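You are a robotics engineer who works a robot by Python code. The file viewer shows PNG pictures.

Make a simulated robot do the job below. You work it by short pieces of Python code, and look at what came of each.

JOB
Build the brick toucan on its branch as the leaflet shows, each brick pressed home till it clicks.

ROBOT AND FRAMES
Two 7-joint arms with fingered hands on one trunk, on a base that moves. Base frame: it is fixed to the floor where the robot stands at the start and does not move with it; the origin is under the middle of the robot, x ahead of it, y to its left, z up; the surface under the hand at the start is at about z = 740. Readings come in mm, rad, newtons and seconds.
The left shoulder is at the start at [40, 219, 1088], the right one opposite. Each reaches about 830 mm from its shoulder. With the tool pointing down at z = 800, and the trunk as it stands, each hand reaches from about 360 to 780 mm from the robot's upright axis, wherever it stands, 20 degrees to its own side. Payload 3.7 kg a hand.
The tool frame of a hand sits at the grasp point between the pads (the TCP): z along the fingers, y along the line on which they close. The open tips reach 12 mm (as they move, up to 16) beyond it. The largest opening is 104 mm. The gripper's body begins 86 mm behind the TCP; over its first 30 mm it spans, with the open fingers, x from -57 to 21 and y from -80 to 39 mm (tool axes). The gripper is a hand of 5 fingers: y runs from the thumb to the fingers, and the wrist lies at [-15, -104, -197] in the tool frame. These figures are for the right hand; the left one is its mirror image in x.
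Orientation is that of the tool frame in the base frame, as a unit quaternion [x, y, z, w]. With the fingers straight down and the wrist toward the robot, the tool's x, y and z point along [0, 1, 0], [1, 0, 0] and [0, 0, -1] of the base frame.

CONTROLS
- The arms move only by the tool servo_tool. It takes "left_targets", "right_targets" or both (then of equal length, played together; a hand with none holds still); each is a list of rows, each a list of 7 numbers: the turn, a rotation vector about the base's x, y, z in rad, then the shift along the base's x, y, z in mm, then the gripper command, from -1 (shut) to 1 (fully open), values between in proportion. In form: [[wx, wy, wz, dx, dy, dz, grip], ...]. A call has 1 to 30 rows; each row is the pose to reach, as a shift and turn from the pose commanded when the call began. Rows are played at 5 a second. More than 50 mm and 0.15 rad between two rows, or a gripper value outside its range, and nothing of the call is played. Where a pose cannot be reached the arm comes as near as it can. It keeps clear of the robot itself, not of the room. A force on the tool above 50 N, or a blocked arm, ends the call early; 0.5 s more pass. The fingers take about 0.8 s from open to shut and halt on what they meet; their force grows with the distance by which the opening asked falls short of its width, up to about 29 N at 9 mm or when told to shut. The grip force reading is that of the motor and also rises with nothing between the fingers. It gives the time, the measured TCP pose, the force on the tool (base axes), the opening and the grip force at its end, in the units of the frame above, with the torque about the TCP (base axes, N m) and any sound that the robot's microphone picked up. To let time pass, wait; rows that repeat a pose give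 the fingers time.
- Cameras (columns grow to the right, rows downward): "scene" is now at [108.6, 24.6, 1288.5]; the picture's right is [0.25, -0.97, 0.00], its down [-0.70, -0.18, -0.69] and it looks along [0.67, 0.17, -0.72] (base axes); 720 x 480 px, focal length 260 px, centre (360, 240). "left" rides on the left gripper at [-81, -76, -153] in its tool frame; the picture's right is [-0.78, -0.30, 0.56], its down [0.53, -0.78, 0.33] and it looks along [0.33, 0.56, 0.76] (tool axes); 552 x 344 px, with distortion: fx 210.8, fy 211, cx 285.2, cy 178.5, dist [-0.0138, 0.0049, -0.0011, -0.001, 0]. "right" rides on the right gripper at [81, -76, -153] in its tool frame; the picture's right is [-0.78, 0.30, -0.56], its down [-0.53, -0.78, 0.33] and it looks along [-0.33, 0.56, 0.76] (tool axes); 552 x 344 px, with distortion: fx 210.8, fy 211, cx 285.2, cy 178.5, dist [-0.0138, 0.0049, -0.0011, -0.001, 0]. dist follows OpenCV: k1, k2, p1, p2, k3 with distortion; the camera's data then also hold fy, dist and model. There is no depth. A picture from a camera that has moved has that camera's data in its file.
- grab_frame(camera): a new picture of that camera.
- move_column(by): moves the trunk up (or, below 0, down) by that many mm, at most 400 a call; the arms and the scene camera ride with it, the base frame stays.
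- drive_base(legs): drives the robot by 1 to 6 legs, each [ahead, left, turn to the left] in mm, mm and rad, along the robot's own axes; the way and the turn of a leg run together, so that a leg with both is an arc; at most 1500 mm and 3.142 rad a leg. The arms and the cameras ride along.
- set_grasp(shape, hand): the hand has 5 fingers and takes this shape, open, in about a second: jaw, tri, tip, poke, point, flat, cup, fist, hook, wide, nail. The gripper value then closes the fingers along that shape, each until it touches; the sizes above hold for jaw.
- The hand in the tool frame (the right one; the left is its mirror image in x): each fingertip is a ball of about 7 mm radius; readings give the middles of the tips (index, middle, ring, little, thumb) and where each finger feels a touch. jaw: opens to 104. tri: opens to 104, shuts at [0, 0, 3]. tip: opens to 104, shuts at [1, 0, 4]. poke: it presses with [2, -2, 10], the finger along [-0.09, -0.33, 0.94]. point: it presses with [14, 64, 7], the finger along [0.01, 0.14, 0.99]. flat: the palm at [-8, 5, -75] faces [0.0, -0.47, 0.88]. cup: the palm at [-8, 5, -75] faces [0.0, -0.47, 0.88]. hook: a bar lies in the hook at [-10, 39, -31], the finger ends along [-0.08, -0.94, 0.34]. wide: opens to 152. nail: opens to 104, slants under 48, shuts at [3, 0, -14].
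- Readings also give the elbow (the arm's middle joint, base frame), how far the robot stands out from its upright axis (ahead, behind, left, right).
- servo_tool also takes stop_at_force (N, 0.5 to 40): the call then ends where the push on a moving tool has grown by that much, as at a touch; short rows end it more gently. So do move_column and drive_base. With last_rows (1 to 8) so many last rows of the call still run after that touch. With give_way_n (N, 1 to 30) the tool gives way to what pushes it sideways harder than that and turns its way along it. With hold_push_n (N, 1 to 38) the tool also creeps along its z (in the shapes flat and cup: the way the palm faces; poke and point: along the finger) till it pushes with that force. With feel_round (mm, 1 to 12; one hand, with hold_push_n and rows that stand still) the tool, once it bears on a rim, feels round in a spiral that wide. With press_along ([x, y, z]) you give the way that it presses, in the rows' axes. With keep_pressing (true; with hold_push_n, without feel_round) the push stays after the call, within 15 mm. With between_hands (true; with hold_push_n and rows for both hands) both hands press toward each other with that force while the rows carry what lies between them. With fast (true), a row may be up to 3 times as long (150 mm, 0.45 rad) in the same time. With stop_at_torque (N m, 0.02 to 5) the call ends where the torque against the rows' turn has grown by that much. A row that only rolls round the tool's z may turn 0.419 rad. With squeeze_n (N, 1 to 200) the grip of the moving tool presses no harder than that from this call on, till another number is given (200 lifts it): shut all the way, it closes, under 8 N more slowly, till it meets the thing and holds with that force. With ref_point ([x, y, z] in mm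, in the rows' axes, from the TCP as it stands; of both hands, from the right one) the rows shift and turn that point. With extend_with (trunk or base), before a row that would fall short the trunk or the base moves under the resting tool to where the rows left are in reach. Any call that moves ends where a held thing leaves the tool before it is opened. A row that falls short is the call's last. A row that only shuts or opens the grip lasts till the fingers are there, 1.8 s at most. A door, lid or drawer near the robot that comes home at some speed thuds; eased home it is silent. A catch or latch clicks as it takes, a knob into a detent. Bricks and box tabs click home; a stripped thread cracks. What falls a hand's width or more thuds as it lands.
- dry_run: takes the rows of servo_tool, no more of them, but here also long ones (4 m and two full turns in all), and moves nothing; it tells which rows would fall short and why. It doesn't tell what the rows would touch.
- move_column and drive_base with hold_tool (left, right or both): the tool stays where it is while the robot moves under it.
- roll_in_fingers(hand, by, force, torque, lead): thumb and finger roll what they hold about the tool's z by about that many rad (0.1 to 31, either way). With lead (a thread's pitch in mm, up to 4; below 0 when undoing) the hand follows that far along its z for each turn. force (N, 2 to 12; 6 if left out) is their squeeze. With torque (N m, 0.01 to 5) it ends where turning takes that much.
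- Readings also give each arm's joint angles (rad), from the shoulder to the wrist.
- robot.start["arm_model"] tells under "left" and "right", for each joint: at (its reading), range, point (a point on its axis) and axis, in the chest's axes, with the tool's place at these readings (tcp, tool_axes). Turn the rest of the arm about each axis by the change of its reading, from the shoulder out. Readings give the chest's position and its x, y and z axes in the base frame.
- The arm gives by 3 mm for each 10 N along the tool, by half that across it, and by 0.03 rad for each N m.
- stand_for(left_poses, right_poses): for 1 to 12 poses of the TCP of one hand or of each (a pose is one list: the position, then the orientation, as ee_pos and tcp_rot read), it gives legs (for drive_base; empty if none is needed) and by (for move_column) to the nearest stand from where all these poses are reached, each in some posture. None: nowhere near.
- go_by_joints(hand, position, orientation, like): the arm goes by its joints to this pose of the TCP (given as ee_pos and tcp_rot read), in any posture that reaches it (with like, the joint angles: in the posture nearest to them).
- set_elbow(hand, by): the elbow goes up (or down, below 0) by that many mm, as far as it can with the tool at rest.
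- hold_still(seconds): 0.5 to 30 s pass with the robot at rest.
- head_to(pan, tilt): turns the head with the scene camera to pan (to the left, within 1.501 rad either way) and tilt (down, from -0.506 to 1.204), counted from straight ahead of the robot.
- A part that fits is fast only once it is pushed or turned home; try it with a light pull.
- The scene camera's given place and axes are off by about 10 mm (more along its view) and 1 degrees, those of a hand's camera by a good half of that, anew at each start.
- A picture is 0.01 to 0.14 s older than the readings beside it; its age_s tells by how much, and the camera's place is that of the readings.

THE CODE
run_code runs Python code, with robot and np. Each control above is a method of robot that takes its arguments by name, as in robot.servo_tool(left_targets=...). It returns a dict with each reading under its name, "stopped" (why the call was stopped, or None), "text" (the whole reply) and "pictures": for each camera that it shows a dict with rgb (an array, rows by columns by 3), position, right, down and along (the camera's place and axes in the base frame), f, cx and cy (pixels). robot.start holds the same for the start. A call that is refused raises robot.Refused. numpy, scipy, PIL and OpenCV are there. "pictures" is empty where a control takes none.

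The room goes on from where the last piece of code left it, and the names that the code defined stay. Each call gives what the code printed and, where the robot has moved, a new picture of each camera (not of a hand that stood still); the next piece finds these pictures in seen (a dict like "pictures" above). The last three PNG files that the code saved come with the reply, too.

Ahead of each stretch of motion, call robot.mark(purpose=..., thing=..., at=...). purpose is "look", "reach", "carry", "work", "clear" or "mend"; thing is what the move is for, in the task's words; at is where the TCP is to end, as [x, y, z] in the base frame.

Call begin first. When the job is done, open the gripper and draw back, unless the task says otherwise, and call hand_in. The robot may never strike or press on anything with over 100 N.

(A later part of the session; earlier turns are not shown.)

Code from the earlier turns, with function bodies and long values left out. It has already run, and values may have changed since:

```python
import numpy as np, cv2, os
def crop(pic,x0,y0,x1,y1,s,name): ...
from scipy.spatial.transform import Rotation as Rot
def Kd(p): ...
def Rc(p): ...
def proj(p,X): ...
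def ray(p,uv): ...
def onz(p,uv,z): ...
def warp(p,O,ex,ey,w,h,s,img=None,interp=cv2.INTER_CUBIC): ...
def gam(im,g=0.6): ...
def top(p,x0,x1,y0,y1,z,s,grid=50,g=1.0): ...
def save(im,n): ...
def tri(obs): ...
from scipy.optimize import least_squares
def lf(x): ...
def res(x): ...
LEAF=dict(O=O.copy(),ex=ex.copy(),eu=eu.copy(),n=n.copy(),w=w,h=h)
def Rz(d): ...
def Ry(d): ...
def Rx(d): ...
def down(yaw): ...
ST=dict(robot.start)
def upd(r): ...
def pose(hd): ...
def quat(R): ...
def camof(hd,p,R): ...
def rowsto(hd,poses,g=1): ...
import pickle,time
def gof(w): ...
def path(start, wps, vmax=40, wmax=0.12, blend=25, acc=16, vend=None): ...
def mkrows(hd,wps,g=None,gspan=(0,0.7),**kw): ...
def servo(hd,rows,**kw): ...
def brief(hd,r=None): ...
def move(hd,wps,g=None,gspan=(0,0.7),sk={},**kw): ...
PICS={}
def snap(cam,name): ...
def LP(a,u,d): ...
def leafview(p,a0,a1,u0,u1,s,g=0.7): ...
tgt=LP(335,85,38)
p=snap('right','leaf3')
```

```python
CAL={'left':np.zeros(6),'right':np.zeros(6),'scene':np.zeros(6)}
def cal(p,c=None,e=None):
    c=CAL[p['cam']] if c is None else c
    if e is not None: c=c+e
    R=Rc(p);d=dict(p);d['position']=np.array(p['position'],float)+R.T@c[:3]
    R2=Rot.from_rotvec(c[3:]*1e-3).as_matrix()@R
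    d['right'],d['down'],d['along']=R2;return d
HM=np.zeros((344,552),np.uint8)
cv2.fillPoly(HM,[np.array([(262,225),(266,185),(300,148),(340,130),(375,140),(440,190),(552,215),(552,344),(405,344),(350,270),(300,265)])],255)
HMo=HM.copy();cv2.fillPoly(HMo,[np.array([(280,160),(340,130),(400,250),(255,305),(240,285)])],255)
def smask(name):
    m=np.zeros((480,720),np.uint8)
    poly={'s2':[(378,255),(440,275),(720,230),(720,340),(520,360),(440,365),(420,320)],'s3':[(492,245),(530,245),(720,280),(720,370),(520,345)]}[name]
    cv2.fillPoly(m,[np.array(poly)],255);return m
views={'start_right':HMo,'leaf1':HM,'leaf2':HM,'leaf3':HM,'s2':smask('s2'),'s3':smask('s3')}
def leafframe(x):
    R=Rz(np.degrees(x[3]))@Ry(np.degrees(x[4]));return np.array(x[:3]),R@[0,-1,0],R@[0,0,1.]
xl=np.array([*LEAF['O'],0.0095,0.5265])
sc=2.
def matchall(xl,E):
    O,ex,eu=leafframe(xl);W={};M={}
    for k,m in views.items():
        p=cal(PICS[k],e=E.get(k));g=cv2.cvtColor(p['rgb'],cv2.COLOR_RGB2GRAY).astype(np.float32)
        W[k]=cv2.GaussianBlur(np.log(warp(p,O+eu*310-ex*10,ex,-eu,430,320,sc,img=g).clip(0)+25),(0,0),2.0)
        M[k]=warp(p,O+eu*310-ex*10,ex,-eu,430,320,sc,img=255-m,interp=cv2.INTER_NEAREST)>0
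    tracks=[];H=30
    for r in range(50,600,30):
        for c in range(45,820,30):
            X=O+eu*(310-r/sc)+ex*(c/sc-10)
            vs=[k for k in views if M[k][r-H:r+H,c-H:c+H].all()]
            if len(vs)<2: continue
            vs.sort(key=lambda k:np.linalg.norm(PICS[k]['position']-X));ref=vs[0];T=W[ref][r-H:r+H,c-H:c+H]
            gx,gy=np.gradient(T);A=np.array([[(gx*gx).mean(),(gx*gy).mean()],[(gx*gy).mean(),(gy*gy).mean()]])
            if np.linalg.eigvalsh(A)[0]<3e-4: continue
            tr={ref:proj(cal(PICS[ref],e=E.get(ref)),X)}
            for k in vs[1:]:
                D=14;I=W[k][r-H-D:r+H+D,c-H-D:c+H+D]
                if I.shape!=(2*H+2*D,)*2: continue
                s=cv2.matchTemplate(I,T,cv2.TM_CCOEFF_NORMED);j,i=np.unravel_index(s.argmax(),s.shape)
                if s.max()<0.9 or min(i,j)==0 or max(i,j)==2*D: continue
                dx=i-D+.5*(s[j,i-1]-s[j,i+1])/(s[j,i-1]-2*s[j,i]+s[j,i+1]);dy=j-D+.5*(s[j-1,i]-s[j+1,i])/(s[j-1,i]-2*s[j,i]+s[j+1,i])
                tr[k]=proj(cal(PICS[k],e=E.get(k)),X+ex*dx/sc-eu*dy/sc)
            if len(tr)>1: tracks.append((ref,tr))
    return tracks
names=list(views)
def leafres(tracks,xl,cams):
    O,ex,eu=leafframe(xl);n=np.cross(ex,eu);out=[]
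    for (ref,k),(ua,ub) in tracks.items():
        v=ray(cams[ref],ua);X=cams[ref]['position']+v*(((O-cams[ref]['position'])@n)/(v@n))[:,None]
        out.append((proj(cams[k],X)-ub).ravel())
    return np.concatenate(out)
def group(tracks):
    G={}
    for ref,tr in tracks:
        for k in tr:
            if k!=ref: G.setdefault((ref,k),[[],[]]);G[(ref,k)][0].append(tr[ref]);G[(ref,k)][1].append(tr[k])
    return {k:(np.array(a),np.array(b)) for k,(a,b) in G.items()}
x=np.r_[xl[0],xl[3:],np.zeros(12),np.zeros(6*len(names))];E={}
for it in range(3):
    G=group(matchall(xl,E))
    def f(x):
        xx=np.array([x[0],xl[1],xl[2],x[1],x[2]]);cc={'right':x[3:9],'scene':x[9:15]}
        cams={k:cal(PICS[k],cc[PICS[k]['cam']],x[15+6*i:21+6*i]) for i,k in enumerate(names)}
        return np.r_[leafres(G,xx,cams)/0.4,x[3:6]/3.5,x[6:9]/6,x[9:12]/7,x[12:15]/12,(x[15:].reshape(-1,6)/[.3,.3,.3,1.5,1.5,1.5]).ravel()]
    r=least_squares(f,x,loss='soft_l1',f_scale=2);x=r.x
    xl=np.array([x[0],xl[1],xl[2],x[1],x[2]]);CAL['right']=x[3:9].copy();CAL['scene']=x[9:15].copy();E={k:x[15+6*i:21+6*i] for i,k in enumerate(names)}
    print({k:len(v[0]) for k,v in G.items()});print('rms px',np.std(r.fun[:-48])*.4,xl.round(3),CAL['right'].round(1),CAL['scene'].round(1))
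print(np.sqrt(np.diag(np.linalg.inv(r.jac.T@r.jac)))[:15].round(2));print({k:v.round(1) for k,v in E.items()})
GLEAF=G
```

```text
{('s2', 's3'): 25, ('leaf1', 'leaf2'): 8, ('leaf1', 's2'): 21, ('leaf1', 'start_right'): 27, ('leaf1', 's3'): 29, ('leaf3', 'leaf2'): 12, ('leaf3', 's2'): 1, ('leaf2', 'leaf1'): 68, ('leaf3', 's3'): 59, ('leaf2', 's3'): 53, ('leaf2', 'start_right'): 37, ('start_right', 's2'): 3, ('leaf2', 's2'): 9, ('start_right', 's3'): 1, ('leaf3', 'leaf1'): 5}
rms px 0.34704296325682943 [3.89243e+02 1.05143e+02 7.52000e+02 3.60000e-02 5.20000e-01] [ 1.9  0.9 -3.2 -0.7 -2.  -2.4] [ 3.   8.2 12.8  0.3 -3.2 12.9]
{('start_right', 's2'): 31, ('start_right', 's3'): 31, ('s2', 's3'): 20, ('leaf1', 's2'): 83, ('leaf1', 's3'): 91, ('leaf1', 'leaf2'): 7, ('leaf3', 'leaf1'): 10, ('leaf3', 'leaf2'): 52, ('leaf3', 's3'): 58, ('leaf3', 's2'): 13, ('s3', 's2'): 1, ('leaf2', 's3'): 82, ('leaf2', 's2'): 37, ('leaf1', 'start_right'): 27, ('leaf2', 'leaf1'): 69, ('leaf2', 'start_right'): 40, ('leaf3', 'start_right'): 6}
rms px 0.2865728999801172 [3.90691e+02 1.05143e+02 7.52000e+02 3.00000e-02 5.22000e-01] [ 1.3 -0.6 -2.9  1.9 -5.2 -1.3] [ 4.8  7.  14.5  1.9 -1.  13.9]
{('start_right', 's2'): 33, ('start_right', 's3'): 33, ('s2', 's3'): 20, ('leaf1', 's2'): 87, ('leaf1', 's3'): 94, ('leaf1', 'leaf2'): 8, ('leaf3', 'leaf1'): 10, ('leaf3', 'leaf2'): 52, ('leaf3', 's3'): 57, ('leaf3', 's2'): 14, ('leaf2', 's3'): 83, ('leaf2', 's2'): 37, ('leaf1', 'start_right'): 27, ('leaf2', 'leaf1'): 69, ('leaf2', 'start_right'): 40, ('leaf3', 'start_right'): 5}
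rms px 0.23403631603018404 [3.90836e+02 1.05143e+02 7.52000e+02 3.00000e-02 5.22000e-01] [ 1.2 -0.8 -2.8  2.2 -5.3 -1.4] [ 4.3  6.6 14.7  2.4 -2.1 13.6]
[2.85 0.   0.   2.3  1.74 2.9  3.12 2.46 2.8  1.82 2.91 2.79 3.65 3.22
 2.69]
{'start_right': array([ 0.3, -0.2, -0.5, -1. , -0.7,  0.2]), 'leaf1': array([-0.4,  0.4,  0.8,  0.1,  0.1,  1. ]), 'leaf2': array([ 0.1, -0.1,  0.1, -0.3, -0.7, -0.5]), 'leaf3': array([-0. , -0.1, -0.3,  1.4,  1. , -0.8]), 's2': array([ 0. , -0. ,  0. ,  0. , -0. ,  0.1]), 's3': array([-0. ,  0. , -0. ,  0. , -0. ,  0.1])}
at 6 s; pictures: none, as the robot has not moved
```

```python
from scipy.ndimage import map_coordinates,gaussian_filter
PITCH=16.;BH=19.2;PH=6.4;SH=3.8;SR=4.8;LIP=3.6
class Brick:
    def __init__(s,name,nx,ny,h=1,flat=None,col='k'):
        s.name,s.nx,s.ny,s.hh,s.flat,s.col=name,nx,ny,h,flat,col
        s.R=np.eye(3);s.t=np.zeros(3);s.build()
    def build(s):
        a=s.nx*PITCH/2-.1;b=s.ny*PITCH/2-.1;h=s.h=BH*s.hh
        if s.flat: prof=[(-a,0),(a,0),(a,LIP),(-s.nx*PITCH/2+s.flat*PITCH,h),(-a,h)]
        else: prof=[(-a,0),(a,0),(a,h),(-a,h)]
        m=len(prof);s.V=np.array([(x,y,z) for y in(-b,b) for x,z in prof]);N=[];D=[]
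        for i in range(m):
            (x0,z0),(x1,z1)=prof[i],prof[(i+1)%m];nn=np.array([z1-z0,0,-(x1-x0)]);nn/=np.linalg.norm(nn);N.append(nn);D.append(nn@[x0,0,z0])
        N+=[np.array([0,-1.,0]),np.array([0,1.,0])];D+=[b,b];s.N=np.array(N);s.D=np.array(D)
        s.E=[(i,(i+1)%m,i,m) for i in range(m)]+[(m+i,m+(i+1)%m,i,m+1) for i in range(m)]+[(i,m+i,(i-1)%m,i) for i in range(m)]
        s.studs=np.array([((i+.5-s.nx/2)*PITCH,(j+.5-s.ny/2)*PITCH) for i in range(s.flat or s.nx) for j in range(s.ny)])
    def set(s,x,y,z,yaw): s.t=np.array([x,y,z],float);s.R=Rz(yaw);return s
    @property
    def yaw(s): return np.degrees(np.arctan2(s.R[1,0],s.R[0,0]))
    def hit(s,o,d,grow=0.,studs=True):
        o=(o-s.t)@s.R;d=d@s.R
        den=d@s.N.T;num=s.D+grow-s.N@o
        with np.errstate(all='ignore'):
            t=num/den;t0=np.where(den<0,t,-1e9).max(1);t1=np.where(den>0,t,1e9).min(1)
            T=np.where((t0<t1)&(t0>0),t0,1e9)
            if studs:
                oo=o[:2]-s.studs;a=(d[:,:2]**2).sum(1)[:,None];b=d[:,:2]@oo.T;c=(oo**2).sum(1)-(SR+max(grow,0))**2
                q=np.sqrt(b*b-a*c);za=((s.h-o[2])/d[:,2])[:,None];zb=((s.h+SH+max(grow,0)-o[2])/d[:,2])[:,None]
                t0=np.maximum((-b-q)/a,np.minimum(za,zb));t1=np.minimum((-b+q)/a,np.maximum(za,zb))
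                T=np.minimum(T,np.where((t0<t1)&(t0>0),t0,1e9).min(1))
        return T
    def samples(s,cam,others=(),step=1.5,margin=2.5):
        C=cam['position'];Cl=(C-s.t)@s.R;front=s.N@Cl-s.D>0;X=[];T=[];K=[]
        for i,j,f,g in s.E:
            if not(front[f] or front[g]): continue
            a,b=s.V[i],s.V[j];Ln=np.linalg.norm(b-a)
            if Ln<2*margin+.5: continue
            u=np.linspace(margin,Ln-margin,max(2,int(Ln/step)))[:,None];tt=(b-a)/Ln
            X.append(a+u*tt);T.append(np.tile(tt,(len(u),1)))
            K+=[(0 if front[f] and front[g] else (2 if max(a[2],b[2])==0 else 1))]*len(u)
        X=np.vstack(X);T=np.vstack(T);K=np.array(K);W=X@s.R.T+s.t;d=W-C;Ld=np.linalg.norm(d,axis=1);d/=Ld[:,None]
        ok=s.hit(C,d,-0.3)>Ld-1.0
        # drop silhouette samples near own studs
        oo=Cl[:2]-s.studs;dl=d@s.R
        for zz in(s.h+SH,s.h+SH/2):
            q=Cl[:2]+dl[:,:2]*((zz-Cl[2])/dl[:,2])[:,None]
            ok&=~((np.linalg.norm(q[:,None]-s.studs,axis=2).min(1)<SR+1.2)&(X[:,2]>0.1))
        for o in others:
            if o is not s: ok&=o.hit(C,d,-0.3)>Ld-1.0
        return X[ok],T[ok],K[ok]
def prep(p):
    if 'sm' not in p: p['sm']=gaussian_filter(p['rgb'].astype(np.float32),(0.5,0.5,0))
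    return p['sm']
def edges(b,pic,cam,rng=3.,others=(),mask=None,crease=True,thr=6):
    X,T,K=b.samples(cam,others)
    if not crease: X,T,K=X[K>0],T[K>0],K[K>0]
    W=X@b.R.T+b.t;uv=proj(cam,W);tn=proj(cam,W+T@b.R.T*.5)-uv;tn/=np.linalg.norm(tn,axis=1,keepdims=True)+1e-9
    nr=np.c_[-tn[:,1],tn[:,0]];ce=proj(cam,b.t+b.R@[0,0,b.h/2]);nr*=np.where(((uv-ce)*nr).sum(1)<0,-1,1)[:,None]
    im=prep(pic);Hh,Ww=im.shape[:2];ok=np.isfinite(uv).all(1)&(uv[:,0]>4)&(uv[:,0]<Ww-5)&(uv[:,1]>4)&(uv[:,1]<Hh-5)
    mask=pic.get('mask') if mask is None else mask
    if mask is not None:
        ii=np.nan_to_num(uv).round().astype(int);ok&=mask[ii[:,1].clip(0,Hh-1),ii[:,0].clip(0,Ww-1)]==0
    X,K,uv,nr,tn=X[ok],K[ok],uv[ok],nr[ok],tn[ok]
    if len(X)==0: return None
    ss=np.arange(-rng-.75,rng+.76,.25);pr=0
    for dt in(-.7,0,.7):
        q=uv[:,None]+nr[:,None]*ss[None,:,None]+tn[:,None]*dt
        pr=pr+np.stack([map_coordinates(im[...,c],[q[...,1],q[...,0]],order=1,mode='nearest') for c in range(3)],-1)/3
    g=np.linalg.norm(pr[:,4:]-pr[:,:-4],axis=2)/np.sqrt(3);sm=ss[2:-2]
    g=gaussian_filter(g,(0,1.0))
    pk=np.zeros_like(g,bool);pk[:,1:-1]=(g[:,1:-1]>=g[:,:-2])&(g[:,1:-1]>g[:,2:])
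    i=(g*pk*np.exp(-.5*(sm/(rng*.8))**2)).argmax(1).clip(1,len(sm)-2);r=np.arange(len(i))
    a,c,e=g[r,i-1],g[r,i],g[r,i+1];off=sm[i]+.25*.5*(a-e)/np.minimum(a-2*c+e,-1e-6)
    ok=pk[r,i]&(c>thr);wt=np.minimum(c/30.,1)*np.where(K==0,.7,1)
    return dict(X=X[ok],K=K[ok],uv=(uv+nr*off[:,None])[ok],n=nr[ok],w=wt[ok])
def eres(o,cam,R,t,bias=0.): return (((proj(cam,o['X']@R.T+t)-o['uv'])*o['n']).sum(1)+bias*(o['K']>0))*o['w']
def C(k): p=PICS[k];return cal(p,e=p.get('e'))
def fit(b,ks,free='xyw',rngs=(5,3,2,1.5),others=(),prior=None,verbose=True,crease=True):
    idx=['xyzuvw'.index(c) for c in free];R_,t_=b.R.copy(),b.t.copy();x=np.zeros(len(idx)+1);cams={k:C(k) for k in ks}
    cen=np.array([0,0,b.h/2])
    def ps(x):
        v=np.zeros(6);v[idx]=x[:-1];R=Rot.from_rotvec(np.radians(v[3:])).as_matrix()@R_;return R,t_+v[:3]+R_@cen-R@cen
    pw=np.array([(prior or {}).get(c,30.) for c in free]+[.25])
    for rg in rngs:
        ob={k:edges(b,PICS[k],cams[k],rg,others,crease=crease) for k in ks};ob={k:o for k,o in ob.items() if o is not None and len(o['X'])}
        def f(x):
            R,t=ps(x);return np.r_[np.concatenate([eres(o,cams[k],R,t,x[-1]) for k,o in ob.items()])/.5,x/pw]
        r=least_squares(f,x,loss='cauchy',f_scale=max(1,rg/2));x=r.x;b.R,b.t=ps(x)
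    sd=np.sqrt(np.diag(np.linalg.pinv(r.jac.T@r.jac)))
    if verbose: print(b.name,b.t.round(1),'rpy',Rot.from_matrix(b.R).as_euler('xyz',degrees=True).round(1),'n',len(r.fun),'med',round(np.median(abs(r.fun))*.5,2),'bias',round(x[-1],2),'sd',sd[:-1].round(2))
    return ob
def show(bs,k,s=8,pad=14,g=0.6,others=None,size=None,pts=None,draw=True):
    cam=C(k);im=PICS[k]['rgb'];uv=np.vstack([proj(cam,b.V@b.R.T+b.t) for b in bs]);x0,y0=np.floor(np.nanmin(uv,0)-pad).astype(int);x1,y1=np.ceil(np.nanmax(uv,0)+pad).astype(int)
    if size: s=size/max(x1-x0,y1-y0);x1=x0+max(x1-x0,y1-y0);y1=y0+(x1-x0)
    Wd,Hd=(size,size) if size else (int((x1-x0)*s),int((y1-y0)*s))
    out=gam(cv2.warpAffine(im,np.array([[s,0,-x0*s],[0,s,-y0*s]],float),(Wd,Hd),flags=cv2.INTER_CUBIC),g).copy()
    for b in (bs if draw else []):
        X,T,K=b.samples(cam,bs if others is None else others,step=1.0,margin=0.01)
        for q in (proj(cam,X@b.R.T+b.t)-[x0,y0])*s:
            if np.isfinite(q).all(): cv2.circle(out,(int(round(q[0])),int(round(q[1]))),1,(0,255,255),-1)
        for q in (proj(cam,np.c_[b.studs,np.full(len(b.studs),b.h+SH)]@b.R.T+b.t)-[x0,y0])*s:
            if np.isfinite(q).all(): cv2.circle(out,(int(round(q[0])),int(round(q[1]))),2,(255,0,255),-1)
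    if pts is not None:
        for q in (proj(cam,np.array(pts))-[x0,y0])*s: cv2.drawMarker(out,(int(q[0]),int(q[1])),(255,255,0),0,12,1)
    cv2.putText(out,k+' '+bs[0].name,(3,14),0,.5,(255,0,0),1);return out
def sheet(ims,nc,name):
    ims=list(ims)
    while len(ims)%nc: ims.append(np.zeros_like(ims[0]))
    save(np.vstack([np.hstack(ims[i:i+nc]) for i in range(0,len(ims),nc)]),name)
for k in('leaf1','leaf2','leaf3'): PICS[k]['mask']=HM
PICS['start_right']['mask']=HMo
for k in E: PICS[k]['e']=E[k]
save(top(C('s3'),250,850,-400,750,750,1.3,g=.7),'a.png')
save(np.hstack([top(C('leaf3'),270,400,-380,-180,750,4,25,.6),top(C('leaf2'),270,400,-100,70,750,4,25,.7)]),'b.png')
```

```text
at 6 s; pictures: a.png, b.png
```

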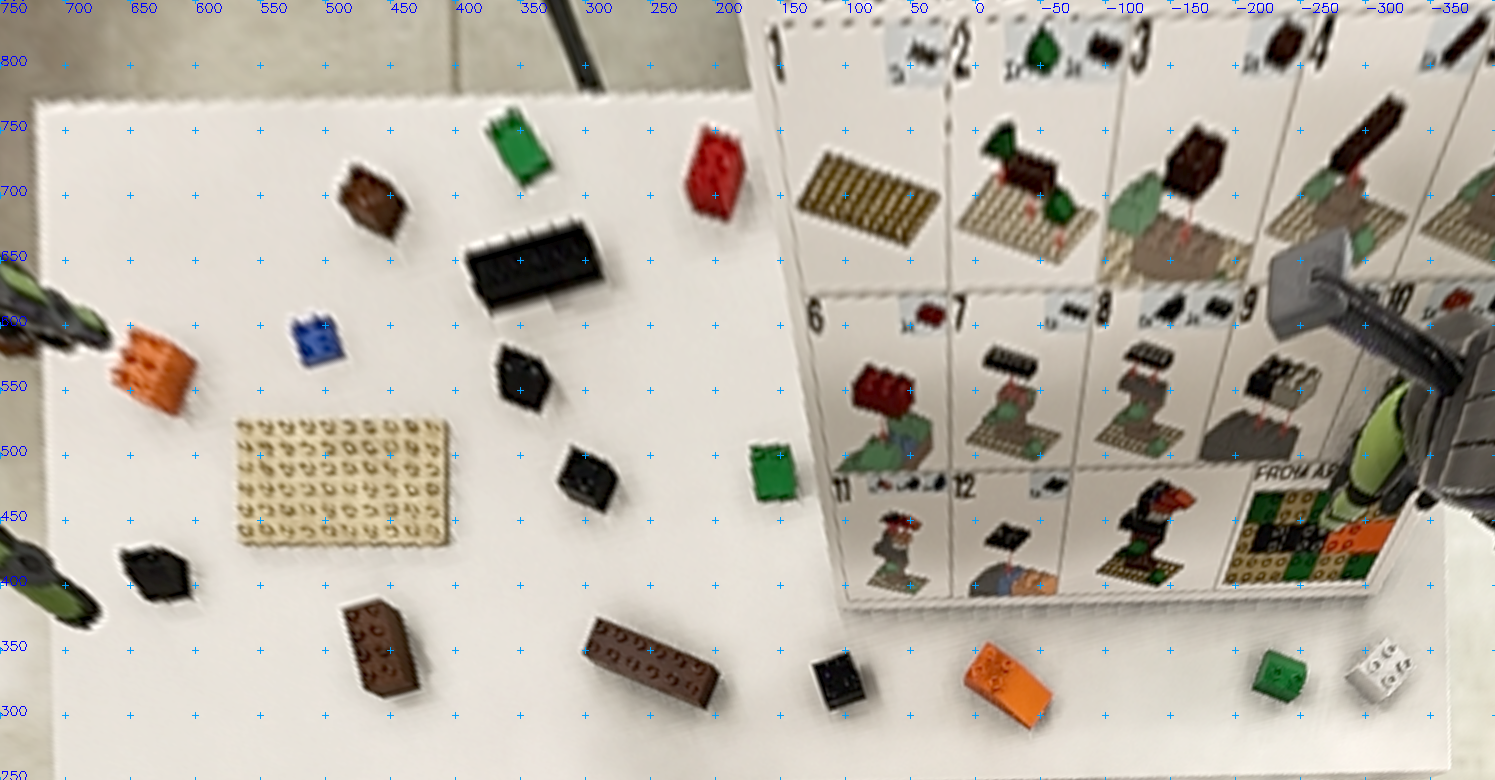

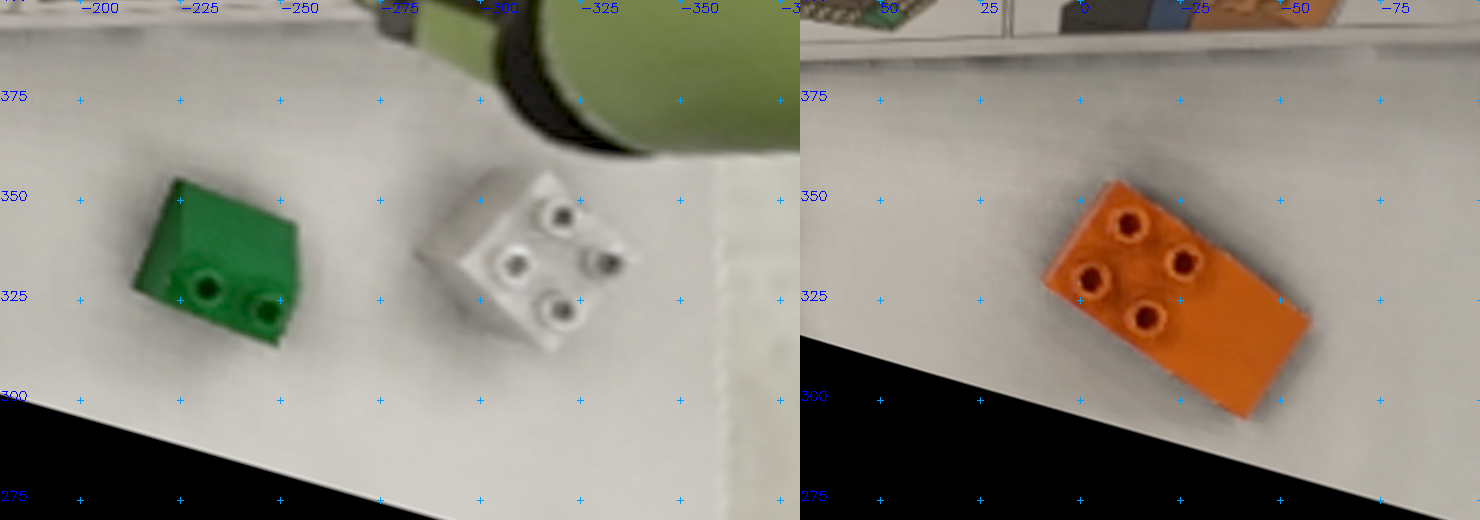

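```python
TZ=742.
B={}
def add(name,nx,ny,h,flat,col,x,y,yaw): B[name]=Brick(name,nx,ny,h,flat,col).set(x,y,TZ,yaw);return B[name]
add('beak',4,2,1,2,'o',325,-25,-125);add('gA',2,2,1,1,'g',335,-234,-21);add('white',2,2,1,None,'w',334,-309,45)
add('k22R',2,2,1,None,'k',327,104,18);add('br26',6,2,1,None,'br',338,249,67);add('br24',4,2,1,None,'br',351,458,15)
add('gB',2,2,1,1,'g',485,154,183);add('k22L',2,2,1,None,'k',480,297,-25);add('ksA',2,2,1,1,'k',556,345,155)
add('k26',6,2,1,None,'k',645,337,-73);add('red',3,2,1,None,'r',715,198,-15);add('gC',2,2,1,1,'g',735,348,-148)
add('br22',2,2,1,None,'br',692,460,40);add('bluep',2,2,1/3,None,'b',590,510,15);add('or23',3,2,1,None,'o',562,630,-28)
add('ksB',2,2,1,1,'k',407,628,0);add('plate',10,6,1/3,None,'t',479,487,-90)
fit(B['beak'],['start_right','leaf1','leaf2'],'xyzw');fit(B['gA'],['leaf1','leaf3'],'xyzw');fit(B['white'],['leaf1','leaf3'],'xyzw')
ims=[show([B['beak']],k,size=370) for k in['start_right','leaf1','leaf2','s3']]+[show([B['gA']],k,size=370) for k in['leaf1','leaf3','s3']]+[show([B['white']],k,size=370) for k in['leaf3']]
sheet(ims,4,'a.png')
ims=[]
for nm in['ksA','ksB','gC','gB']:
    for k in['s3','start_left','start_right']:
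        try: ims.append(show([B[nm]],k,size=300,g=.4))
        except Exception as e: ims.append(np.zeros((300,300,3),np.uint8))
sheet(ims,3,'b.png')
```

```text
beak [324.  -26.1 738.3] rpy [   0.     0.  -124.8] n 537 med 0.14 bias -0.29 sd [0.1  0.13 0.64 0.15]
gA [ 334.6 -238.   736.1] rpy [  0.    0.  -20.9] n 256 med 0.13 bias -0.05 sd [0.12 0.32 0.55 0.36]
white [ 334.9 -315.1  733. ] rpy [ 0.  0. 46.] n 248 med 0.08 bias 0.03 sd [0.24 0.93 1.06 0.89]
at 6 s; pictures: a.png, b.png
```

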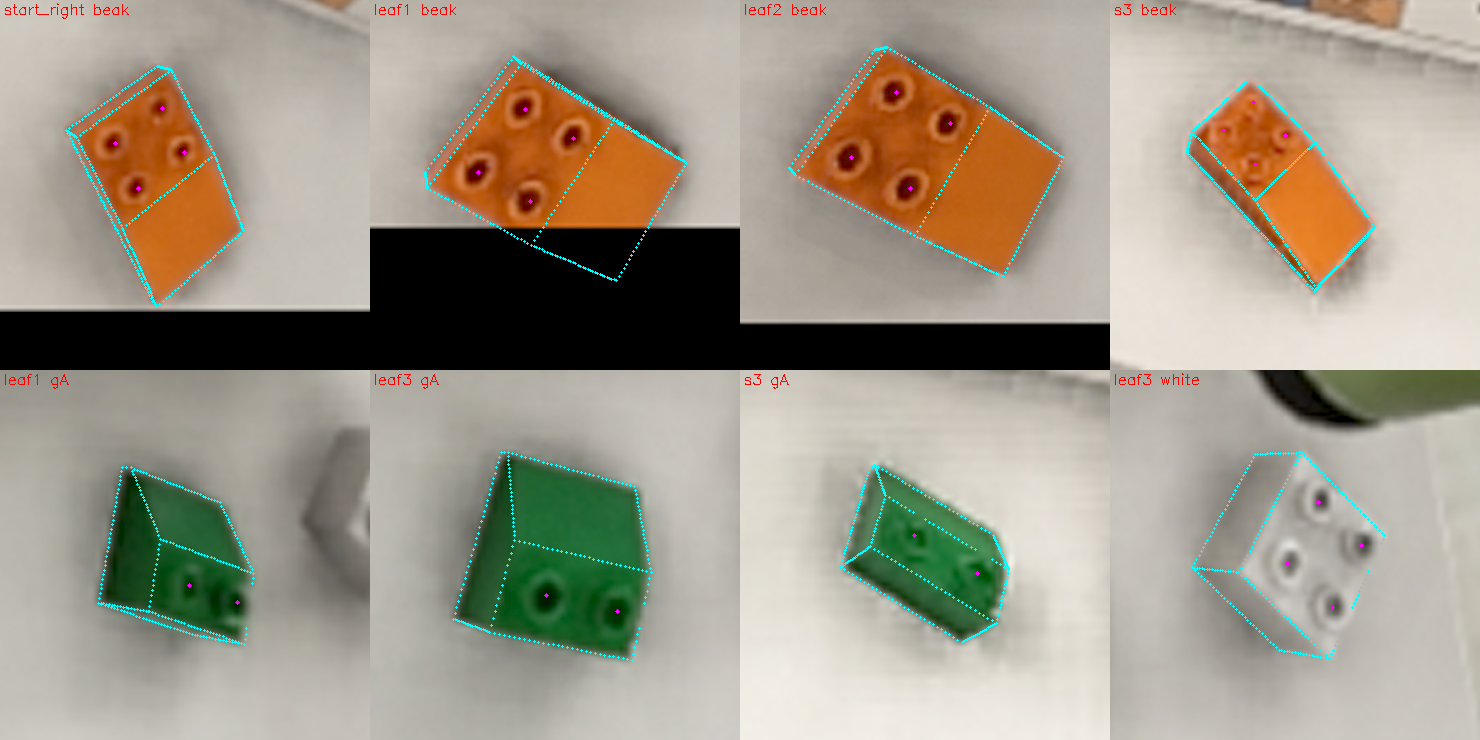

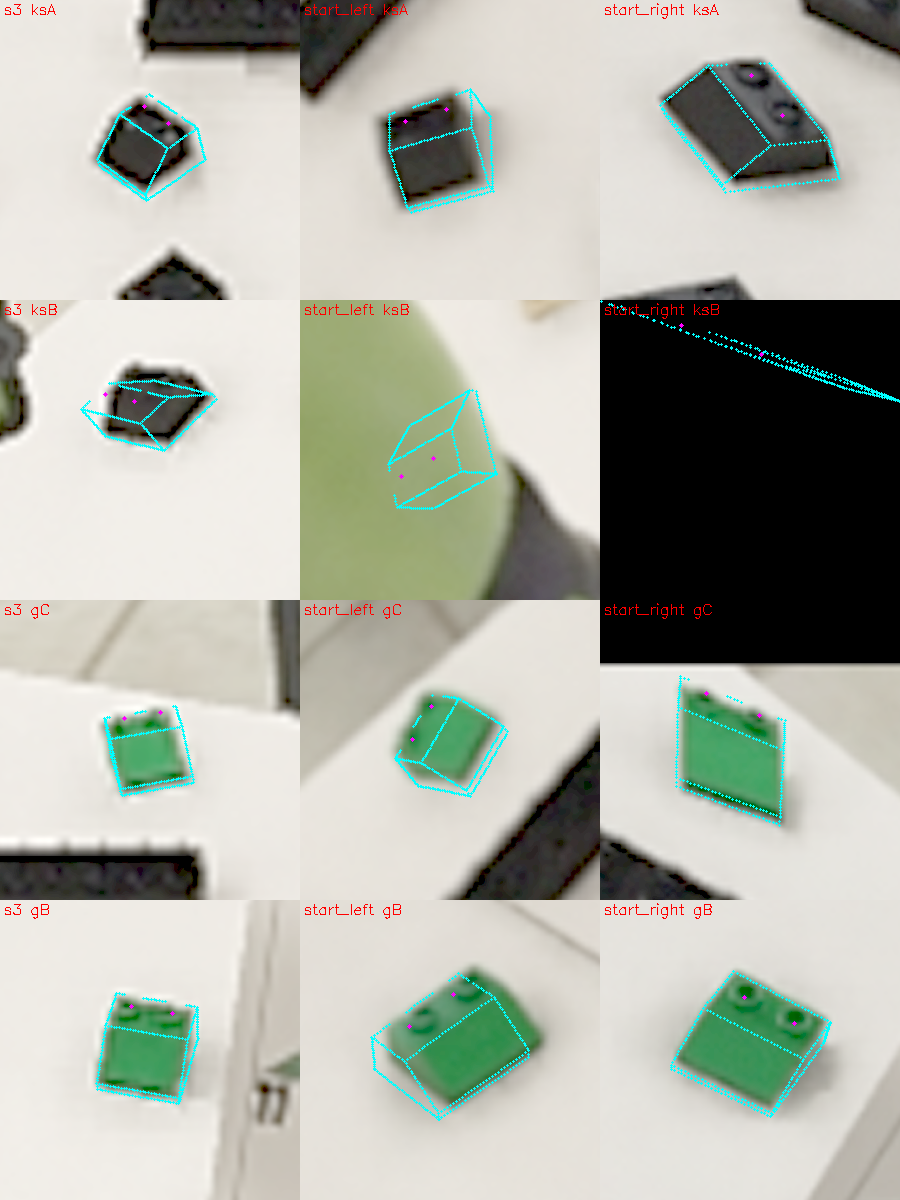

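```python
HML=HMo[:,::-1].copy();HML=np.roll(HML,18,axis=1);HML[:,:18]=HML[:,18:19]
m=np.zeros((344,552),np.uint8);cv2.fillPoly(m,[np.array([(0,215),(130,170),(195,125),(230,132),(282,158),(275,185),(230,205),(275,260),(330,300),(318,325),(260,320),(170,285),(135,344),(0,344)])],255)
PICS['start_left']['mask']=m
USE={'beak':['start_right','leaf1','leaf2','s3'],'gA':['leaf1','leaf3','s3'],'white':['leaf1','leaf3'],'k22R':['start_right','s3'],'br26':['start_left','s3'],'br24':['start_left','s3'],
'gB':['start_left','start_right','s3'],'k22L':['start_left','start_right','s3'],'ksA':['start_left','start_right','s3'],'k26':['start_left','start_right','s3'],'red':['start_left','start_right','s3'],
'gC':['start_left','start_right','s3'],'br22':['start_left','s3'],'bluep':['s3'],'or23':['s3'],'ksB':['s3'],'plate':['start_left','s3']}
TZ=738.
def bundle(USE,rngs=(4,2.5,1.5),leaf=True,zprior=(740,3)):
    global TZ,xl
    ks=sorted({k for v in USE.values() for k in v}|(set(names) if leaf else set()));bs=list(USE);cn=['left','right','scene']
    for rg in rngs:
        cams={k:C(k) for k in ks};ob={(b,k):edges(B[b],PICS[k],cams[k],rg) for b in bs for k in USE[b]};ob={k:o for k,o in ob.items() if o is not None and len(o['X'])}
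        x0=np.r_[np.concatenate([CAL[c] for c in cn]),TZ,xl[0],xl[3:],0,0,np.concatenate([PICS[k].get('e',np.zeros(6)) for k in ks]),np.concatenate([[*B[b].t[:2],B[b].yaw] for b in bs])]
        i0=24;i1=i0+6*len(ks)
        def f(x):
            cc={c:x[6*i:6*i+6] for i,c in enumerate(cn)};cams={k:cal(PICS[k],cc[PICS[k]['cam']],x[i0+6*i:i0+6*i+6]) for i,k in enumerate(ks)}
            ps={b:(Rz(x[i1+3*i+2]),np.array([x[i1+3*i],x[i1+3*i+1],x[18]])) for i,b in enumerate(bs)}
            out=[eres(o,cams[k],*ps[b],x[23 if PICS[k]['cam']=='scene' else 22])/.7 for (b,k),o in ob.items()]
            if leaf: out.append(leafres(GLEAF,np.array([x[19],xl[1],xl[2],x[20],x[21]]),cams)/.6)
            return np.concatenate(out)
        def pr(x): return np.r_[x[:12]/np.tile([3.5]*3+[6]*3,2),x[12:18]/[7,7,10,12,12,12],(x[18]-zprior[0])/zprior[1],x[22:24]/.3,(x[i0:i1].reshape(-1,6)/[.4,.4,.4,1.5,1.5,1.5]).ravel()]
        x=x0.copy()
        for it in range(4):
            r0=f(x);wt=1/np.sqrt(1+(r0/max(1,rg/2))**2);F=lambda x:np.r_[f(x)*wt,pr(x)];r1=F(x)
            J=np.array([(F(x+np.eye(len(x))[i]*1e-4)-r1)/1e-4 for i in range(len(x))]).T
            Hs=J.T@J+1e-4*np.eye(len(x));x=x-np.linalg.solve(Hs,J.T@r1)
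        for i,c in enumerate(cn): CAL[c]=x[6*i:6*i+6].copy()
        TZ=x[18];xl=np.array([x[19],xl[1],xl[2],x[20],x[21]])
        for i,k in enumerate(ks): PICS[k]['e']=x[i0+6*i:i0+6*i+6].copy()
        for i,b in enumerate(bs): B[b].set(x[i1+3*i],x[i1+3*i+1],TZ,x[i1+3*i+2])
    print('TZ',round(TZ,1),'bias',x[22:24].round(2),{c:CAL[c].round(1) for c in cn},'med',np.median(abs(r0))*.7);print('sd',np.sqrt(np.diag(np.linalg.inv(Hs)))[:19].round(1))
    for b in bs: print(b,B[b].t.round(1),round(B[b].yaw,1),end=' | ')
for b in B.values(): b.t[2]=TZ
B['ksB'].set(410,632,TZ,-160)
for b in USE:
    fit(B[b],[k for k in USE[b] if k!='start_left'],rngs=(6,4,3,2),verbose=False)
t=time.time();bundle(USE,(6,4,2.5,1.5));print(time.time()-t)
sheet([show([B[b]],'s3',size=240,pad=8,g=.45) for b in USE],6,'a.png')
sheet([show([B[b]],k,size=240,pad=8,g=.45) for b in USE for k in USE[b] if k.startswith('start')],6,'b.png')
```

```text
TZ 744.4 bias [-0.43 -0.39] {'left': array([ 3.7, -0.3, 12.8,  0.1, -7.7,  3.5]), 'right': array([ 4.6,  0.9, -7. ,  4.9, -2.6,  3.9]), 'scene': array([ 4.6,  2.6, 13.4, 10.2, -2.4, 13.9])} med 0.13431169041726854
sd [1.6 1.5 1.7 2.3 2.3 2.6 1.5 1.3 1.6 2.  1.6 2.3 1.2 1.6 1.6 1.7 2.4 2.3
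 1.9]
beak [319.6 -27.1 744.4] -124.6 | gA [ 331.1 -236.5  744.4] -20.6 | white [ 332.2 -309.7  744.4] 45.8 | k22R [323.2 103.3 744.4] 19.5 | br26 [336.3 246.6 744.4] 67.5 | br24 [347.3 452.5 744.4] 14.7 | gB [481.3 153.2 744.4] -177.2 | k22L [476.3 294.5 744.4] -23.8 | ksA [552.2 345.3 744.4] 159.3 | k26 [637.6 333.7 744.4] -73.8 | red [706.9 196.6 744.4] -17.7 | gC [725.9 344.9 744.4] -144.0 | br22 [685.2 456.4 744.4] 62.4 | bluep [586.  504.8 744.4] 18.3 | or23 [556.5 622.5 744.4] -23.4 | ksB [403.5 623.9 744.4] -174.2 | plate [476.9 484.3 744.4] -90.0 | 8.476290464401245
at 6 s; pictures: a.png, b.png
```

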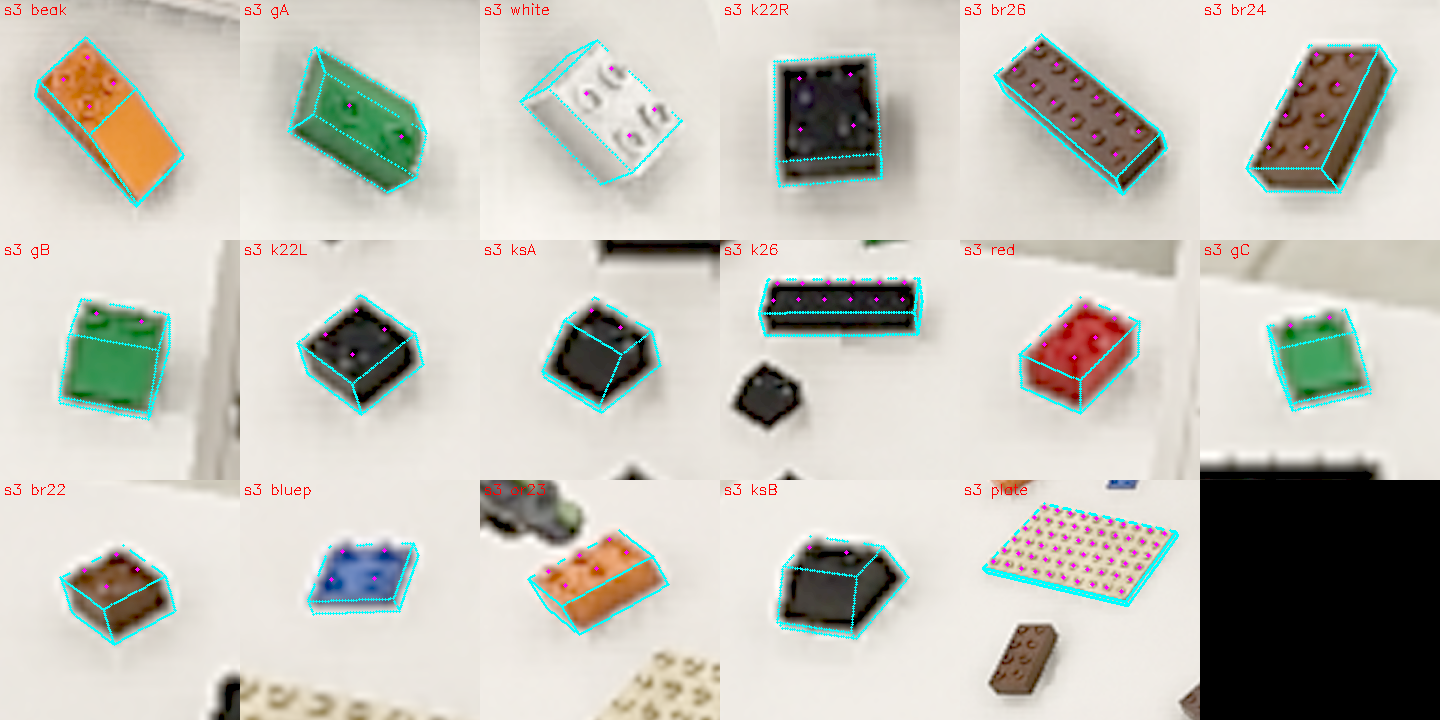

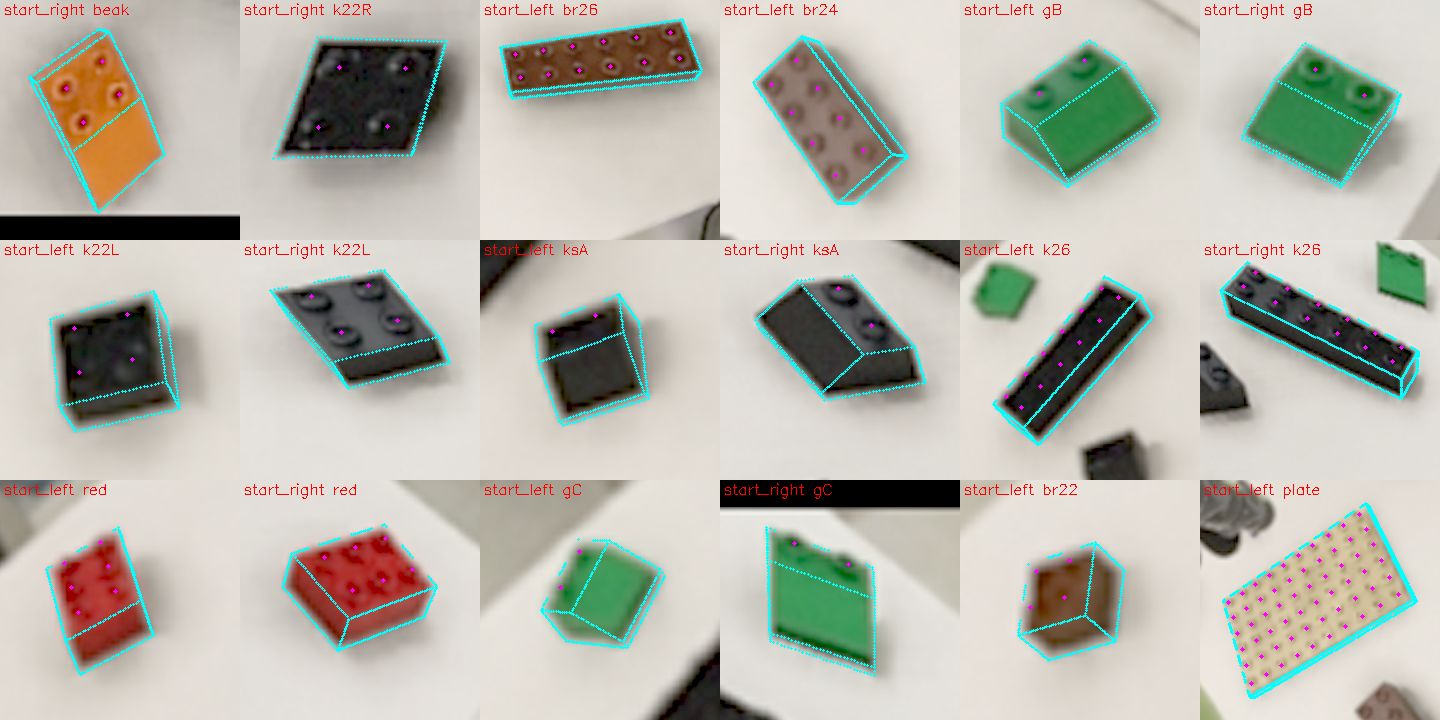

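```python
def tcp(k,hd=None):
    st=PICS[k]['st'];hd=hd or PICS[k]['cam'];return np.array(st[hd+'_ee_pos'],float),Rot.from_quat(st[hd+'_tcp_rot']).as_matrix()
def showtips(k,hd,s=5,box=(220,120,380,310),g=.5):
    x0,y0,x1,y1=box;out=gam(cv2.warpAffine(PICS[k]['rgb'],np.array([[s,0,-x0*s],[0,s,-y0*s]],float),((x1-x0)*s,(y1-y0)*s),flags=cv2.INTER_CUBIC),g).copy()
    p,R=tcp(k,hd);W=np.array(PICS[k]['st'][hd+'_fingertips'])@R.T+p
    for cam,col in((PICS[k],(255,0,0)),(cal(PICS[k]),(0,255,255))):
        for w in W:
            q=(proj(cam,w)-[x0,y0])*s;cv2.circle(out,(int(q[0]),int(q[1])),int(7*cam['f']/((w-cam['position'])@cam['along'])*s),col,1)
    return out
save(np.hstack([showtips('start_right','right',4,(220,120,380,330)),showtips('start_left','left',4,(190,120,350,330))]),'a.png')
save(showtips('leaf3','right',8,(240,150,360,270)),'b.png')
save(top(C('s3'),-100,900,-700,1000,0,.8,100,.7),'c.png')
```

```text
at 6 s; pictures: a.png, b.png, c.png
```

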